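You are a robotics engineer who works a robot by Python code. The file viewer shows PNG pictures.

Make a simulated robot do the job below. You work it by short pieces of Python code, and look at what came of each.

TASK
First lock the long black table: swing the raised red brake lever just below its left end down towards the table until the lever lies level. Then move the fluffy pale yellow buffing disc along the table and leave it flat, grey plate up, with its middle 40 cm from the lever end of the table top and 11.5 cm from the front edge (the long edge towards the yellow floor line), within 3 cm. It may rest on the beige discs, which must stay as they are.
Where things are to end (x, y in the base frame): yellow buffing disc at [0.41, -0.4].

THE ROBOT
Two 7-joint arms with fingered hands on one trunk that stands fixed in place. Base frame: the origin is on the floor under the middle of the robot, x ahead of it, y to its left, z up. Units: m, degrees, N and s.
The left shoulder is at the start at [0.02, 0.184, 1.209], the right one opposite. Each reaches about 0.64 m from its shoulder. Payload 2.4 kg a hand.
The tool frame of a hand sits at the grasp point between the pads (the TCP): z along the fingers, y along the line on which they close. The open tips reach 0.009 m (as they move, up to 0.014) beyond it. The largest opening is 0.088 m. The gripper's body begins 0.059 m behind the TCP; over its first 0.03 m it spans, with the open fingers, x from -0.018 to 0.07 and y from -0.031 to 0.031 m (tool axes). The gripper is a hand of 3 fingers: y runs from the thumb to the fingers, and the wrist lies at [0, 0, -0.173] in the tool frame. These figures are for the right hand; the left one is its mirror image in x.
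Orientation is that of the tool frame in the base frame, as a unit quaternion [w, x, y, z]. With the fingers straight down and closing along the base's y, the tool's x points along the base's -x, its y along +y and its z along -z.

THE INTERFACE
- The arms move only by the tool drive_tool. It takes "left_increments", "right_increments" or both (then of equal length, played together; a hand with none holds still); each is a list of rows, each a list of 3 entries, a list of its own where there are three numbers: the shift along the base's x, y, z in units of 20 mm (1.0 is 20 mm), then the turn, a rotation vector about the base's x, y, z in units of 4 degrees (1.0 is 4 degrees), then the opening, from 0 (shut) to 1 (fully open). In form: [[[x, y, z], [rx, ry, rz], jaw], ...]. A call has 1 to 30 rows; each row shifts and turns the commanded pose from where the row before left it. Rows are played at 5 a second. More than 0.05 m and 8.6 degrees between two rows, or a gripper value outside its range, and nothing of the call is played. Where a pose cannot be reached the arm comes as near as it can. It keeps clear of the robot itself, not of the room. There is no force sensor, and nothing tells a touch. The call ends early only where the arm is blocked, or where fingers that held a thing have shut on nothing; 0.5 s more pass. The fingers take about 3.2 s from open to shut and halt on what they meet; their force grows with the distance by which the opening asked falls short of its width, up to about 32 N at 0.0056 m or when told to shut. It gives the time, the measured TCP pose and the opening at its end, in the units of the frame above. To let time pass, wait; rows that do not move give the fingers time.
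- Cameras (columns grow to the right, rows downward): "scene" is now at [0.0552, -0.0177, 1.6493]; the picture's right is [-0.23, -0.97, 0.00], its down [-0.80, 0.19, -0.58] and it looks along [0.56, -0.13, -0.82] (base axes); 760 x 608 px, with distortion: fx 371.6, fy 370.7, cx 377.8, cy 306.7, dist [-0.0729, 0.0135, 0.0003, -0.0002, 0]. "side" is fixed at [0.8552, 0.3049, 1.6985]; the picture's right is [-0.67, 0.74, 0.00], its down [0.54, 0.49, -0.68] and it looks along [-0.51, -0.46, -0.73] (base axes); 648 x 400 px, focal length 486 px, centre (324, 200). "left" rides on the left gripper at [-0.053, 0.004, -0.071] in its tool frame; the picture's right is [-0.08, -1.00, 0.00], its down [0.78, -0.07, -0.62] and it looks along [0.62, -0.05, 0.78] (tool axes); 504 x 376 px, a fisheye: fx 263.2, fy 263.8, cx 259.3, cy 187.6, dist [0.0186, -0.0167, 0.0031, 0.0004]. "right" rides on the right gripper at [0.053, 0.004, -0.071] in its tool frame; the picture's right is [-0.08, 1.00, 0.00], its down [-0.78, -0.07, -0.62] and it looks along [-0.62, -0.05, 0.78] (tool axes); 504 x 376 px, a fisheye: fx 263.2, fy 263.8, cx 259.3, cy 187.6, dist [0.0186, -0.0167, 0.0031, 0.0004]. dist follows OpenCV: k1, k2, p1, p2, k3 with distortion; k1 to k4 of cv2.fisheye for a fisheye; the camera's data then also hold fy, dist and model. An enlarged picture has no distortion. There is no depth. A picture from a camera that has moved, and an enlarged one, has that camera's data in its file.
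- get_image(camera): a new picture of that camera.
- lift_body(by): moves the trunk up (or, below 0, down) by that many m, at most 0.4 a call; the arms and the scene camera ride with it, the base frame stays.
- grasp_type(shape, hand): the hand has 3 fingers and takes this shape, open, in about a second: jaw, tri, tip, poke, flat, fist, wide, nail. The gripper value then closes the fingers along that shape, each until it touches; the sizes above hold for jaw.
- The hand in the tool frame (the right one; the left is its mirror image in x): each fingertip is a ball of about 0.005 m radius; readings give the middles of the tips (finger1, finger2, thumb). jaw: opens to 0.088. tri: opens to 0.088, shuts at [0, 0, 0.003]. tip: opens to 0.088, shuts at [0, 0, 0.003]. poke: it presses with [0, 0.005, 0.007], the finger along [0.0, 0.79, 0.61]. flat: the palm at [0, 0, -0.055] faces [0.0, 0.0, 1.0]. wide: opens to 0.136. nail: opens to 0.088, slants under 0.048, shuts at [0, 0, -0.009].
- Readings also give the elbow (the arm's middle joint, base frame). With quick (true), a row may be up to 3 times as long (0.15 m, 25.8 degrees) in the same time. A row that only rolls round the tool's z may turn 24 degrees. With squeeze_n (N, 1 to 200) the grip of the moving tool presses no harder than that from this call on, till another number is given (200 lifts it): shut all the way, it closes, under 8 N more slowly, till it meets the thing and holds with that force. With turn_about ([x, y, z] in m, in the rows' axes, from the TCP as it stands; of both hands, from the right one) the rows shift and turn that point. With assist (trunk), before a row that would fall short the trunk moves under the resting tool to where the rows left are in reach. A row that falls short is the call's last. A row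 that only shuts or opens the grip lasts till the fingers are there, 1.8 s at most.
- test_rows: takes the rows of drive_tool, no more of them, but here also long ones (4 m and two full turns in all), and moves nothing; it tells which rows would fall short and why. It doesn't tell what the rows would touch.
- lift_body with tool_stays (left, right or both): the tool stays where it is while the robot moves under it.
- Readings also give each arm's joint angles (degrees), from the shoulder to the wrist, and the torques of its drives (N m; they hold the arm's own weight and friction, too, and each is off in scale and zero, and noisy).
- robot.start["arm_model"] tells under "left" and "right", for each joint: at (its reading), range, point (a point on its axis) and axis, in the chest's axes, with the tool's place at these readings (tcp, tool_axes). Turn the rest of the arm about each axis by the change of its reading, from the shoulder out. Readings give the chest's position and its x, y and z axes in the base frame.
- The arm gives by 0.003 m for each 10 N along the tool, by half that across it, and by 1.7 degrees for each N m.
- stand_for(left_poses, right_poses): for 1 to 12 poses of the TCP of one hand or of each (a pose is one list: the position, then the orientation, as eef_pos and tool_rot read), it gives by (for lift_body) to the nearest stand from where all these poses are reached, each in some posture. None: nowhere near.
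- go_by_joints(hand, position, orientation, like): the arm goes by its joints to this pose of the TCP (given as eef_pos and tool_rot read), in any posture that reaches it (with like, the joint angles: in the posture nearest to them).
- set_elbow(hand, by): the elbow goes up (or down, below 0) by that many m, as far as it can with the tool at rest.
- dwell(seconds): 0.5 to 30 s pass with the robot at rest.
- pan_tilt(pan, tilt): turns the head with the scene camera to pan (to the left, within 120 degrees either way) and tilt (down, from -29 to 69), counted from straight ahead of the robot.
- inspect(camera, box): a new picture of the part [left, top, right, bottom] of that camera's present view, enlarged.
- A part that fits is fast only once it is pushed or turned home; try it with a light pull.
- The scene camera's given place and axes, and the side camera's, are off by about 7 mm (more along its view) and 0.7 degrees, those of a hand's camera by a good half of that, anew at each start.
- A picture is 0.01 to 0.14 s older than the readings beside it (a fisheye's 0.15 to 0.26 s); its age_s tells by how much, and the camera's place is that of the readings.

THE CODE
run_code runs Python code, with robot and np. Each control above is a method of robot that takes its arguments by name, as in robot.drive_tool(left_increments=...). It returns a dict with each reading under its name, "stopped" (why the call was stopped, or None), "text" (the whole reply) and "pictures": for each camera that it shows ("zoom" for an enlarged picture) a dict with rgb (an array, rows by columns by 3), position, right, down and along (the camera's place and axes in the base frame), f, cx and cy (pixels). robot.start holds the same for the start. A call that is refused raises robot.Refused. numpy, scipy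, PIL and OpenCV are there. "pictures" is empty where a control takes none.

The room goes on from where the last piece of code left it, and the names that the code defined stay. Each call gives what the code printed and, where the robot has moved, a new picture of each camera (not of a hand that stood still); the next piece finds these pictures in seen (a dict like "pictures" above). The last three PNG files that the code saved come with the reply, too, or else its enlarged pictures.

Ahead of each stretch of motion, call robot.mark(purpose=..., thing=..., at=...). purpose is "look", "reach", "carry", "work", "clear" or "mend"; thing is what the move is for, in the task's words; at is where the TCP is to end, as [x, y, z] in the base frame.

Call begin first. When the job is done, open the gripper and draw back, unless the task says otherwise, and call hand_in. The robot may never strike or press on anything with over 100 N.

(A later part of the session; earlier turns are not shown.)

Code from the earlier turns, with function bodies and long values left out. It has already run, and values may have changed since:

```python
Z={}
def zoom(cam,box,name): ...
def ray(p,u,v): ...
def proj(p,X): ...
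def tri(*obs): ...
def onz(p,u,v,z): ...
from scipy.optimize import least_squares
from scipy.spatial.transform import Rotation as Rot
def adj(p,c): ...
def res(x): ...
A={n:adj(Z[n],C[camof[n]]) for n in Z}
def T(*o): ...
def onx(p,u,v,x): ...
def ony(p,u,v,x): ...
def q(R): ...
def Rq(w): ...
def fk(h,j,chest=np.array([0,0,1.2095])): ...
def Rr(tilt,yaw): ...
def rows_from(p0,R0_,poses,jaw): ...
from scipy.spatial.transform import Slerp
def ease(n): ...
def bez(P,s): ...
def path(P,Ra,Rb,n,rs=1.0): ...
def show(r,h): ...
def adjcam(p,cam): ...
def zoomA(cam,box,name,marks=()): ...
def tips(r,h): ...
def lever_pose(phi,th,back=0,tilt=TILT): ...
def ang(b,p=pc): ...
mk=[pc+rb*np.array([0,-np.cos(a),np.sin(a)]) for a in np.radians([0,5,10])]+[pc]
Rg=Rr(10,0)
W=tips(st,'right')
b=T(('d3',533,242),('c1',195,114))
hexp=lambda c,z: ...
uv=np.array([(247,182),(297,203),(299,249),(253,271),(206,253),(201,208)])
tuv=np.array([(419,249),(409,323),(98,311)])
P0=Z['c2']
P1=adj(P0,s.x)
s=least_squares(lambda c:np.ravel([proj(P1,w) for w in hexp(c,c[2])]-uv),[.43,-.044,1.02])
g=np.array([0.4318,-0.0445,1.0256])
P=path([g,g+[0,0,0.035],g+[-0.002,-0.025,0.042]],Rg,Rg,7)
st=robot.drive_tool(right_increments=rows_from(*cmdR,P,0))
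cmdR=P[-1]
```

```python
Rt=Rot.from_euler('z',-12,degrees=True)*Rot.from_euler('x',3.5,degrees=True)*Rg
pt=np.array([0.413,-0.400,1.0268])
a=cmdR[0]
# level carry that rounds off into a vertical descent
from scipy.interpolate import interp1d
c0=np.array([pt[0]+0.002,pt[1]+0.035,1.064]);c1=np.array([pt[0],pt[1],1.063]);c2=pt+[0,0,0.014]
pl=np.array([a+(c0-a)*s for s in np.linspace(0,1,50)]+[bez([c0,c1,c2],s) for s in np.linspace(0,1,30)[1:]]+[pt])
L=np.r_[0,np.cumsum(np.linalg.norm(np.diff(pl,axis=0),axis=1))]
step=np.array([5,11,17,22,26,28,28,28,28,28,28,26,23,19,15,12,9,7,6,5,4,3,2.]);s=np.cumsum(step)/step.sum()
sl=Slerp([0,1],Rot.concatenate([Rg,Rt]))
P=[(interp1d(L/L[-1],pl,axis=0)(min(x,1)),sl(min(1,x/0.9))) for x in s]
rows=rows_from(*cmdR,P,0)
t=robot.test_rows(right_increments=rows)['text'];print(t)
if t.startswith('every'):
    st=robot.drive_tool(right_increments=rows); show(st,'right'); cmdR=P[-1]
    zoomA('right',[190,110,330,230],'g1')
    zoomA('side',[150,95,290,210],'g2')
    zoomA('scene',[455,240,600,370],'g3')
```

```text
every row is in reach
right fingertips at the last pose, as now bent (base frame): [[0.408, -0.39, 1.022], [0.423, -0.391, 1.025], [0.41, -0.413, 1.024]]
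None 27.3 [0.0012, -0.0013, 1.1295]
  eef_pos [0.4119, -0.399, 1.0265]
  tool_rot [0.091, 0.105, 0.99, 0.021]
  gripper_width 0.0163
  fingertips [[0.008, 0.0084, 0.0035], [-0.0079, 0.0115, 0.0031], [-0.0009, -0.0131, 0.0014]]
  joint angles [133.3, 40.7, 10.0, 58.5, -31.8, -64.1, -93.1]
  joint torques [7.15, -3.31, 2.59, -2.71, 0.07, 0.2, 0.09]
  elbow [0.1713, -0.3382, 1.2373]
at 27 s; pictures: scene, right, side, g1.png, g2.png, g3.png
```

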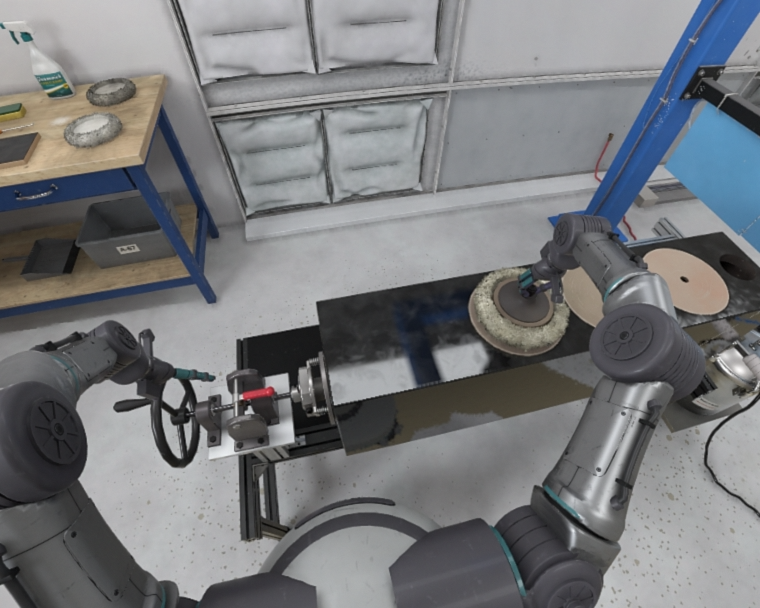

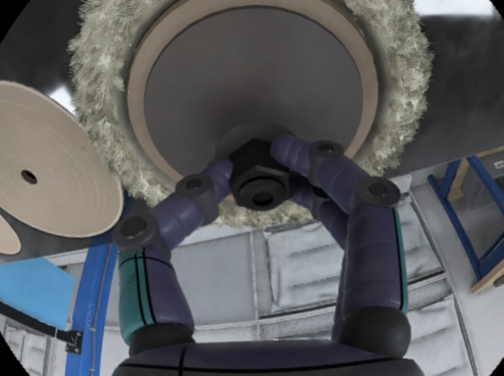

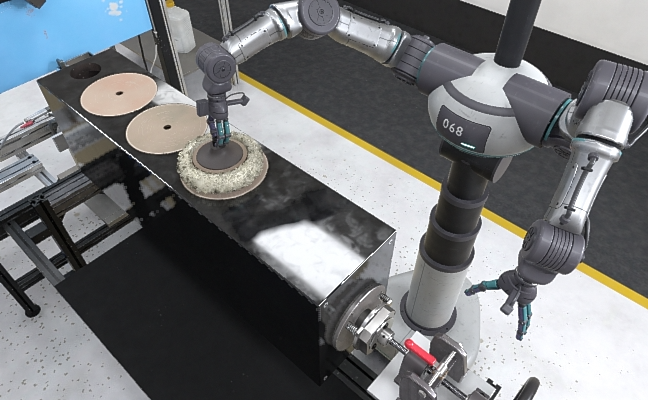

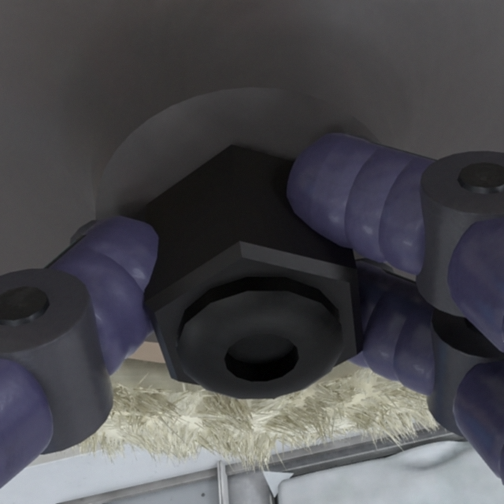

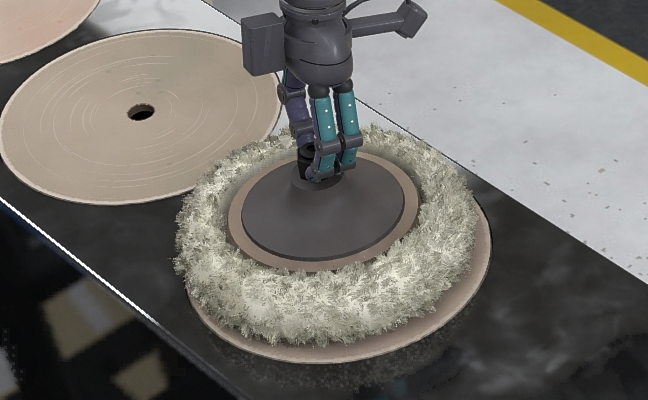

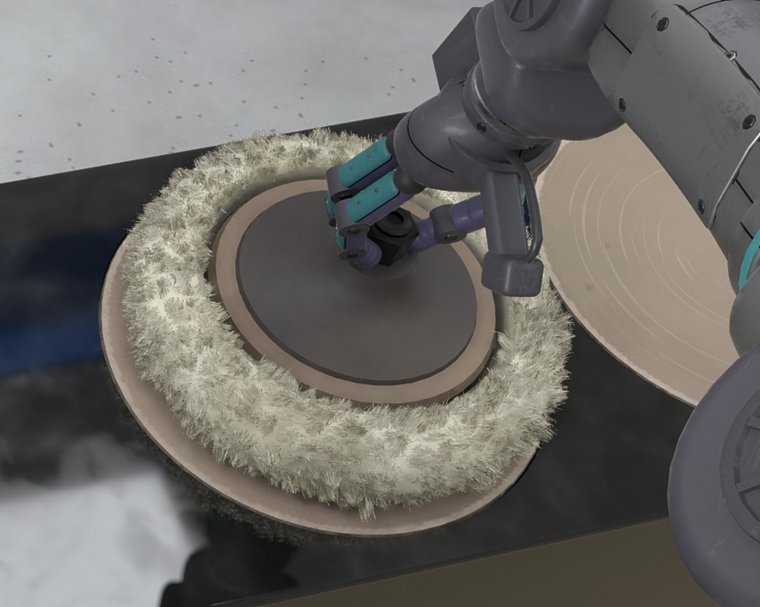

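```python
print('nut',T(('g3',394,219),('g2',314,147)))
ps=pt-[0,0,0.0025]
P=[(ps,Rt)]
st=robot.drive_tool(right_increments=rows_from(*cmdR,P,0)); show(st,'right'); cmdR=P[-1]
pe=np.array([0.365,-0.37,1.15])
P=[(ps,Rt)]+path([ps,ps+[-0.005,0,0.08],pe],Rt,Rt,9)
rows=rows_from(*cmdR,P,[0.5]+list(np.linspace(.56,1,8))+[1])
t=robot.test_rows(right_increments=rows)['text'];print(t)
if t.startswith('every'):
    robot.mark(purpose='clear',thing='yellow buffing disc',at=pe.tolist())
    st=robot.drive_tool(right_increments=rows); show(st,'right'); cmdR=P[-1]
    zoomA('side',[150,95,290,210],'i1')
    zoomA('scene',[455,240,600,370],'i2')
    zoomA('side',[390,325,470,390],'i3',mk)
```

```text
nut (array([ 0.4117, -0.4031,  1.0271]), [0.0, 0.0])
None 27.8 [0.0012, -0.0012, 1.1295]
  eef_pos [0.4127, -0.3997, 1.0247]
  tool_rot [0.091, 0.105, 0.99, 0.021]
  gripper_width 0.0163
  fingertips [[0.008, 0.0084, 0.0035], [-0.0079, 0.0115, 0.0031], [-0.0009, -0.0131, 0.0014]]
  joint angles [132.8, 40.7, 10.1, 58.4, -31.8, -63.8, -93.2]
  joint torques [6.65, -2.84, 2.33, -2.53, 0.06, 0.01, 0.04]
  elbow [0.1728, -0.3379, 1.2374]
every row is in reach
right fingertips at the last pose, as now bent (base frame): [[0.36, -0.36, 1.146], [0.375, -0.361, 1.148], [0.362, -0.383, 1.148]]
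None 31.2 [0.001, -0.0012, 1.1295]
  eef_pos [0.3642, -0.371, 1.1501]
  tool_rot [0.092, 0.106, 0.99, 0.021]
  gripper_width 0.0878
  fingertips [[0.0075, 0.0494, 0.0032], [-0.0076, 0.049, 0.0042], [0.0005, -0.0503, 0.0033]]
  joint angles [158.1, 37.5, 7.3, 67.2, -34.5, -80.1, -86.3]
  joint torques [4.35, -3.11, 2.35, -2.15, 0.07, 0.04, -0.02]
  elbow [0.1128, -0.325, 1.2983]
at 31 s; pictures: scene, right, side, i1.png, i2.png, i3.png
```

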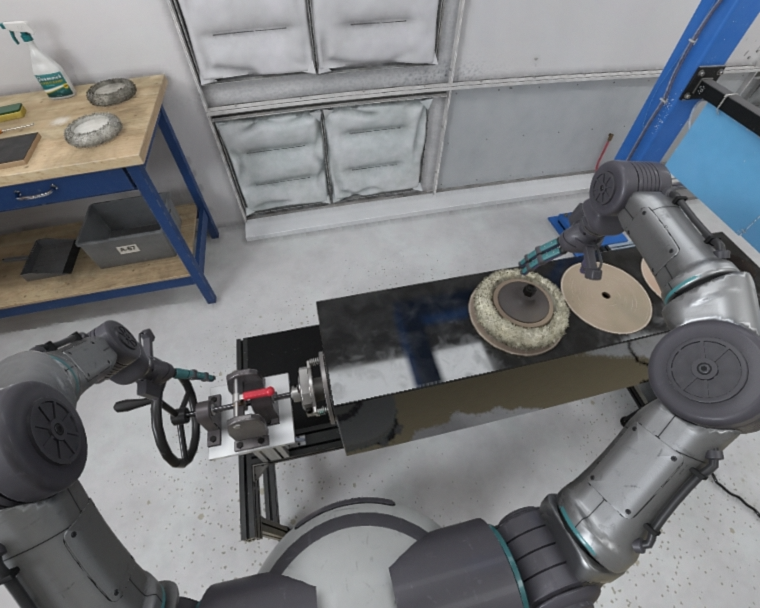

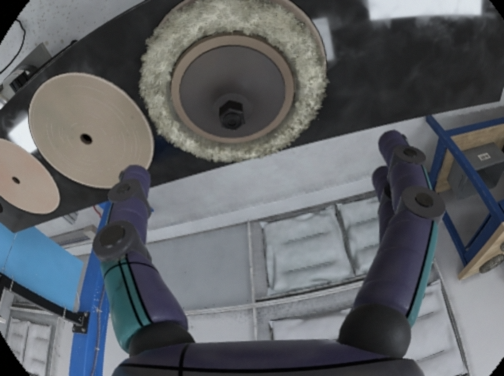

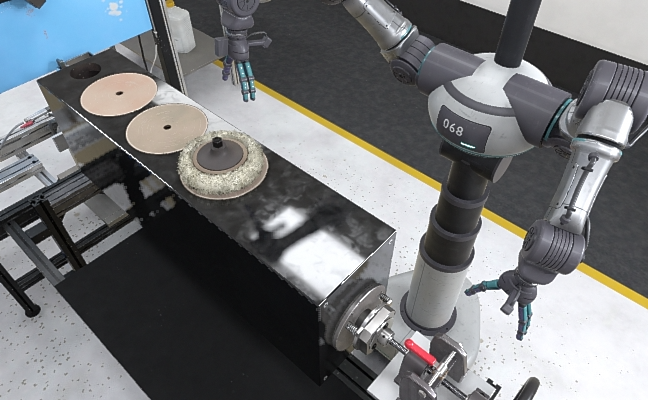

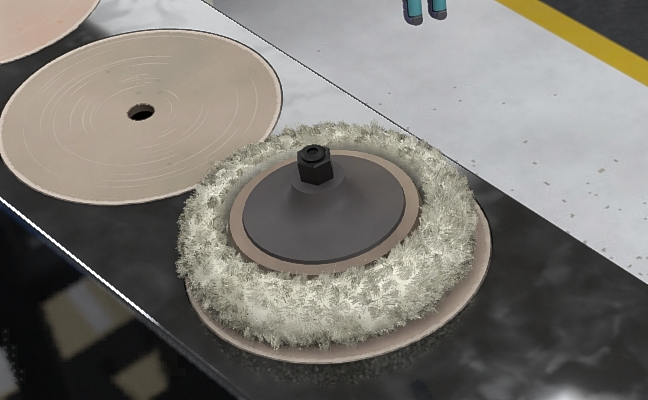

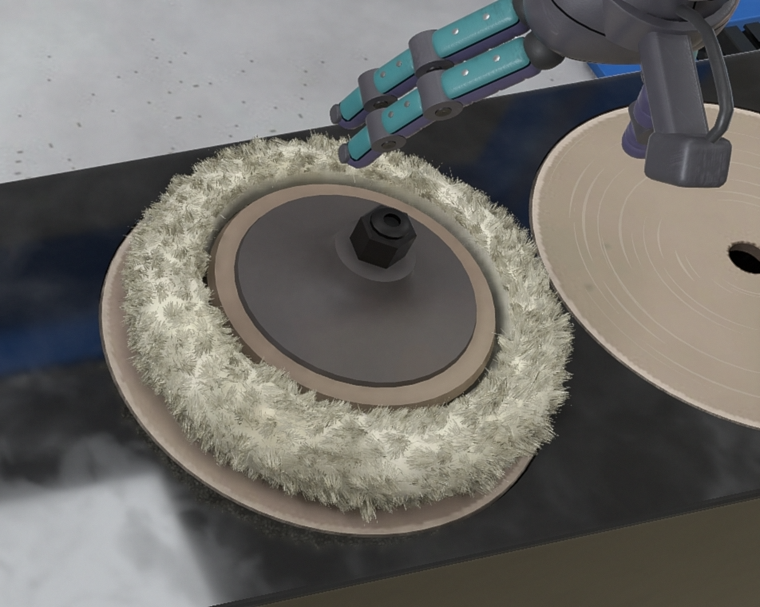

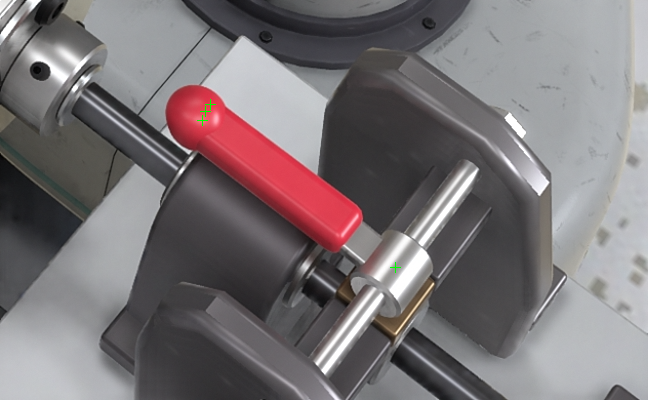

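```python
n=T(('i2',391,219),('i1',313,152));print(n,'from end',-0.0004-n[0][1],'from front',n[0][0]-0.3002)
print('beige2',onz(A['i1'],140,112,0.9401))
```

```text
(array([ 0.4134, -0.4031,  1.0246]), [0.0004, 0.0004]) from end 0.4027 from front 0.11319999999999997
beige2 [ 0.4119 -0.6167  0.9401]
at 31 s; pictures: none, as the robot has not moved
```

Request:
hand_in()

```text
Handed in.
```

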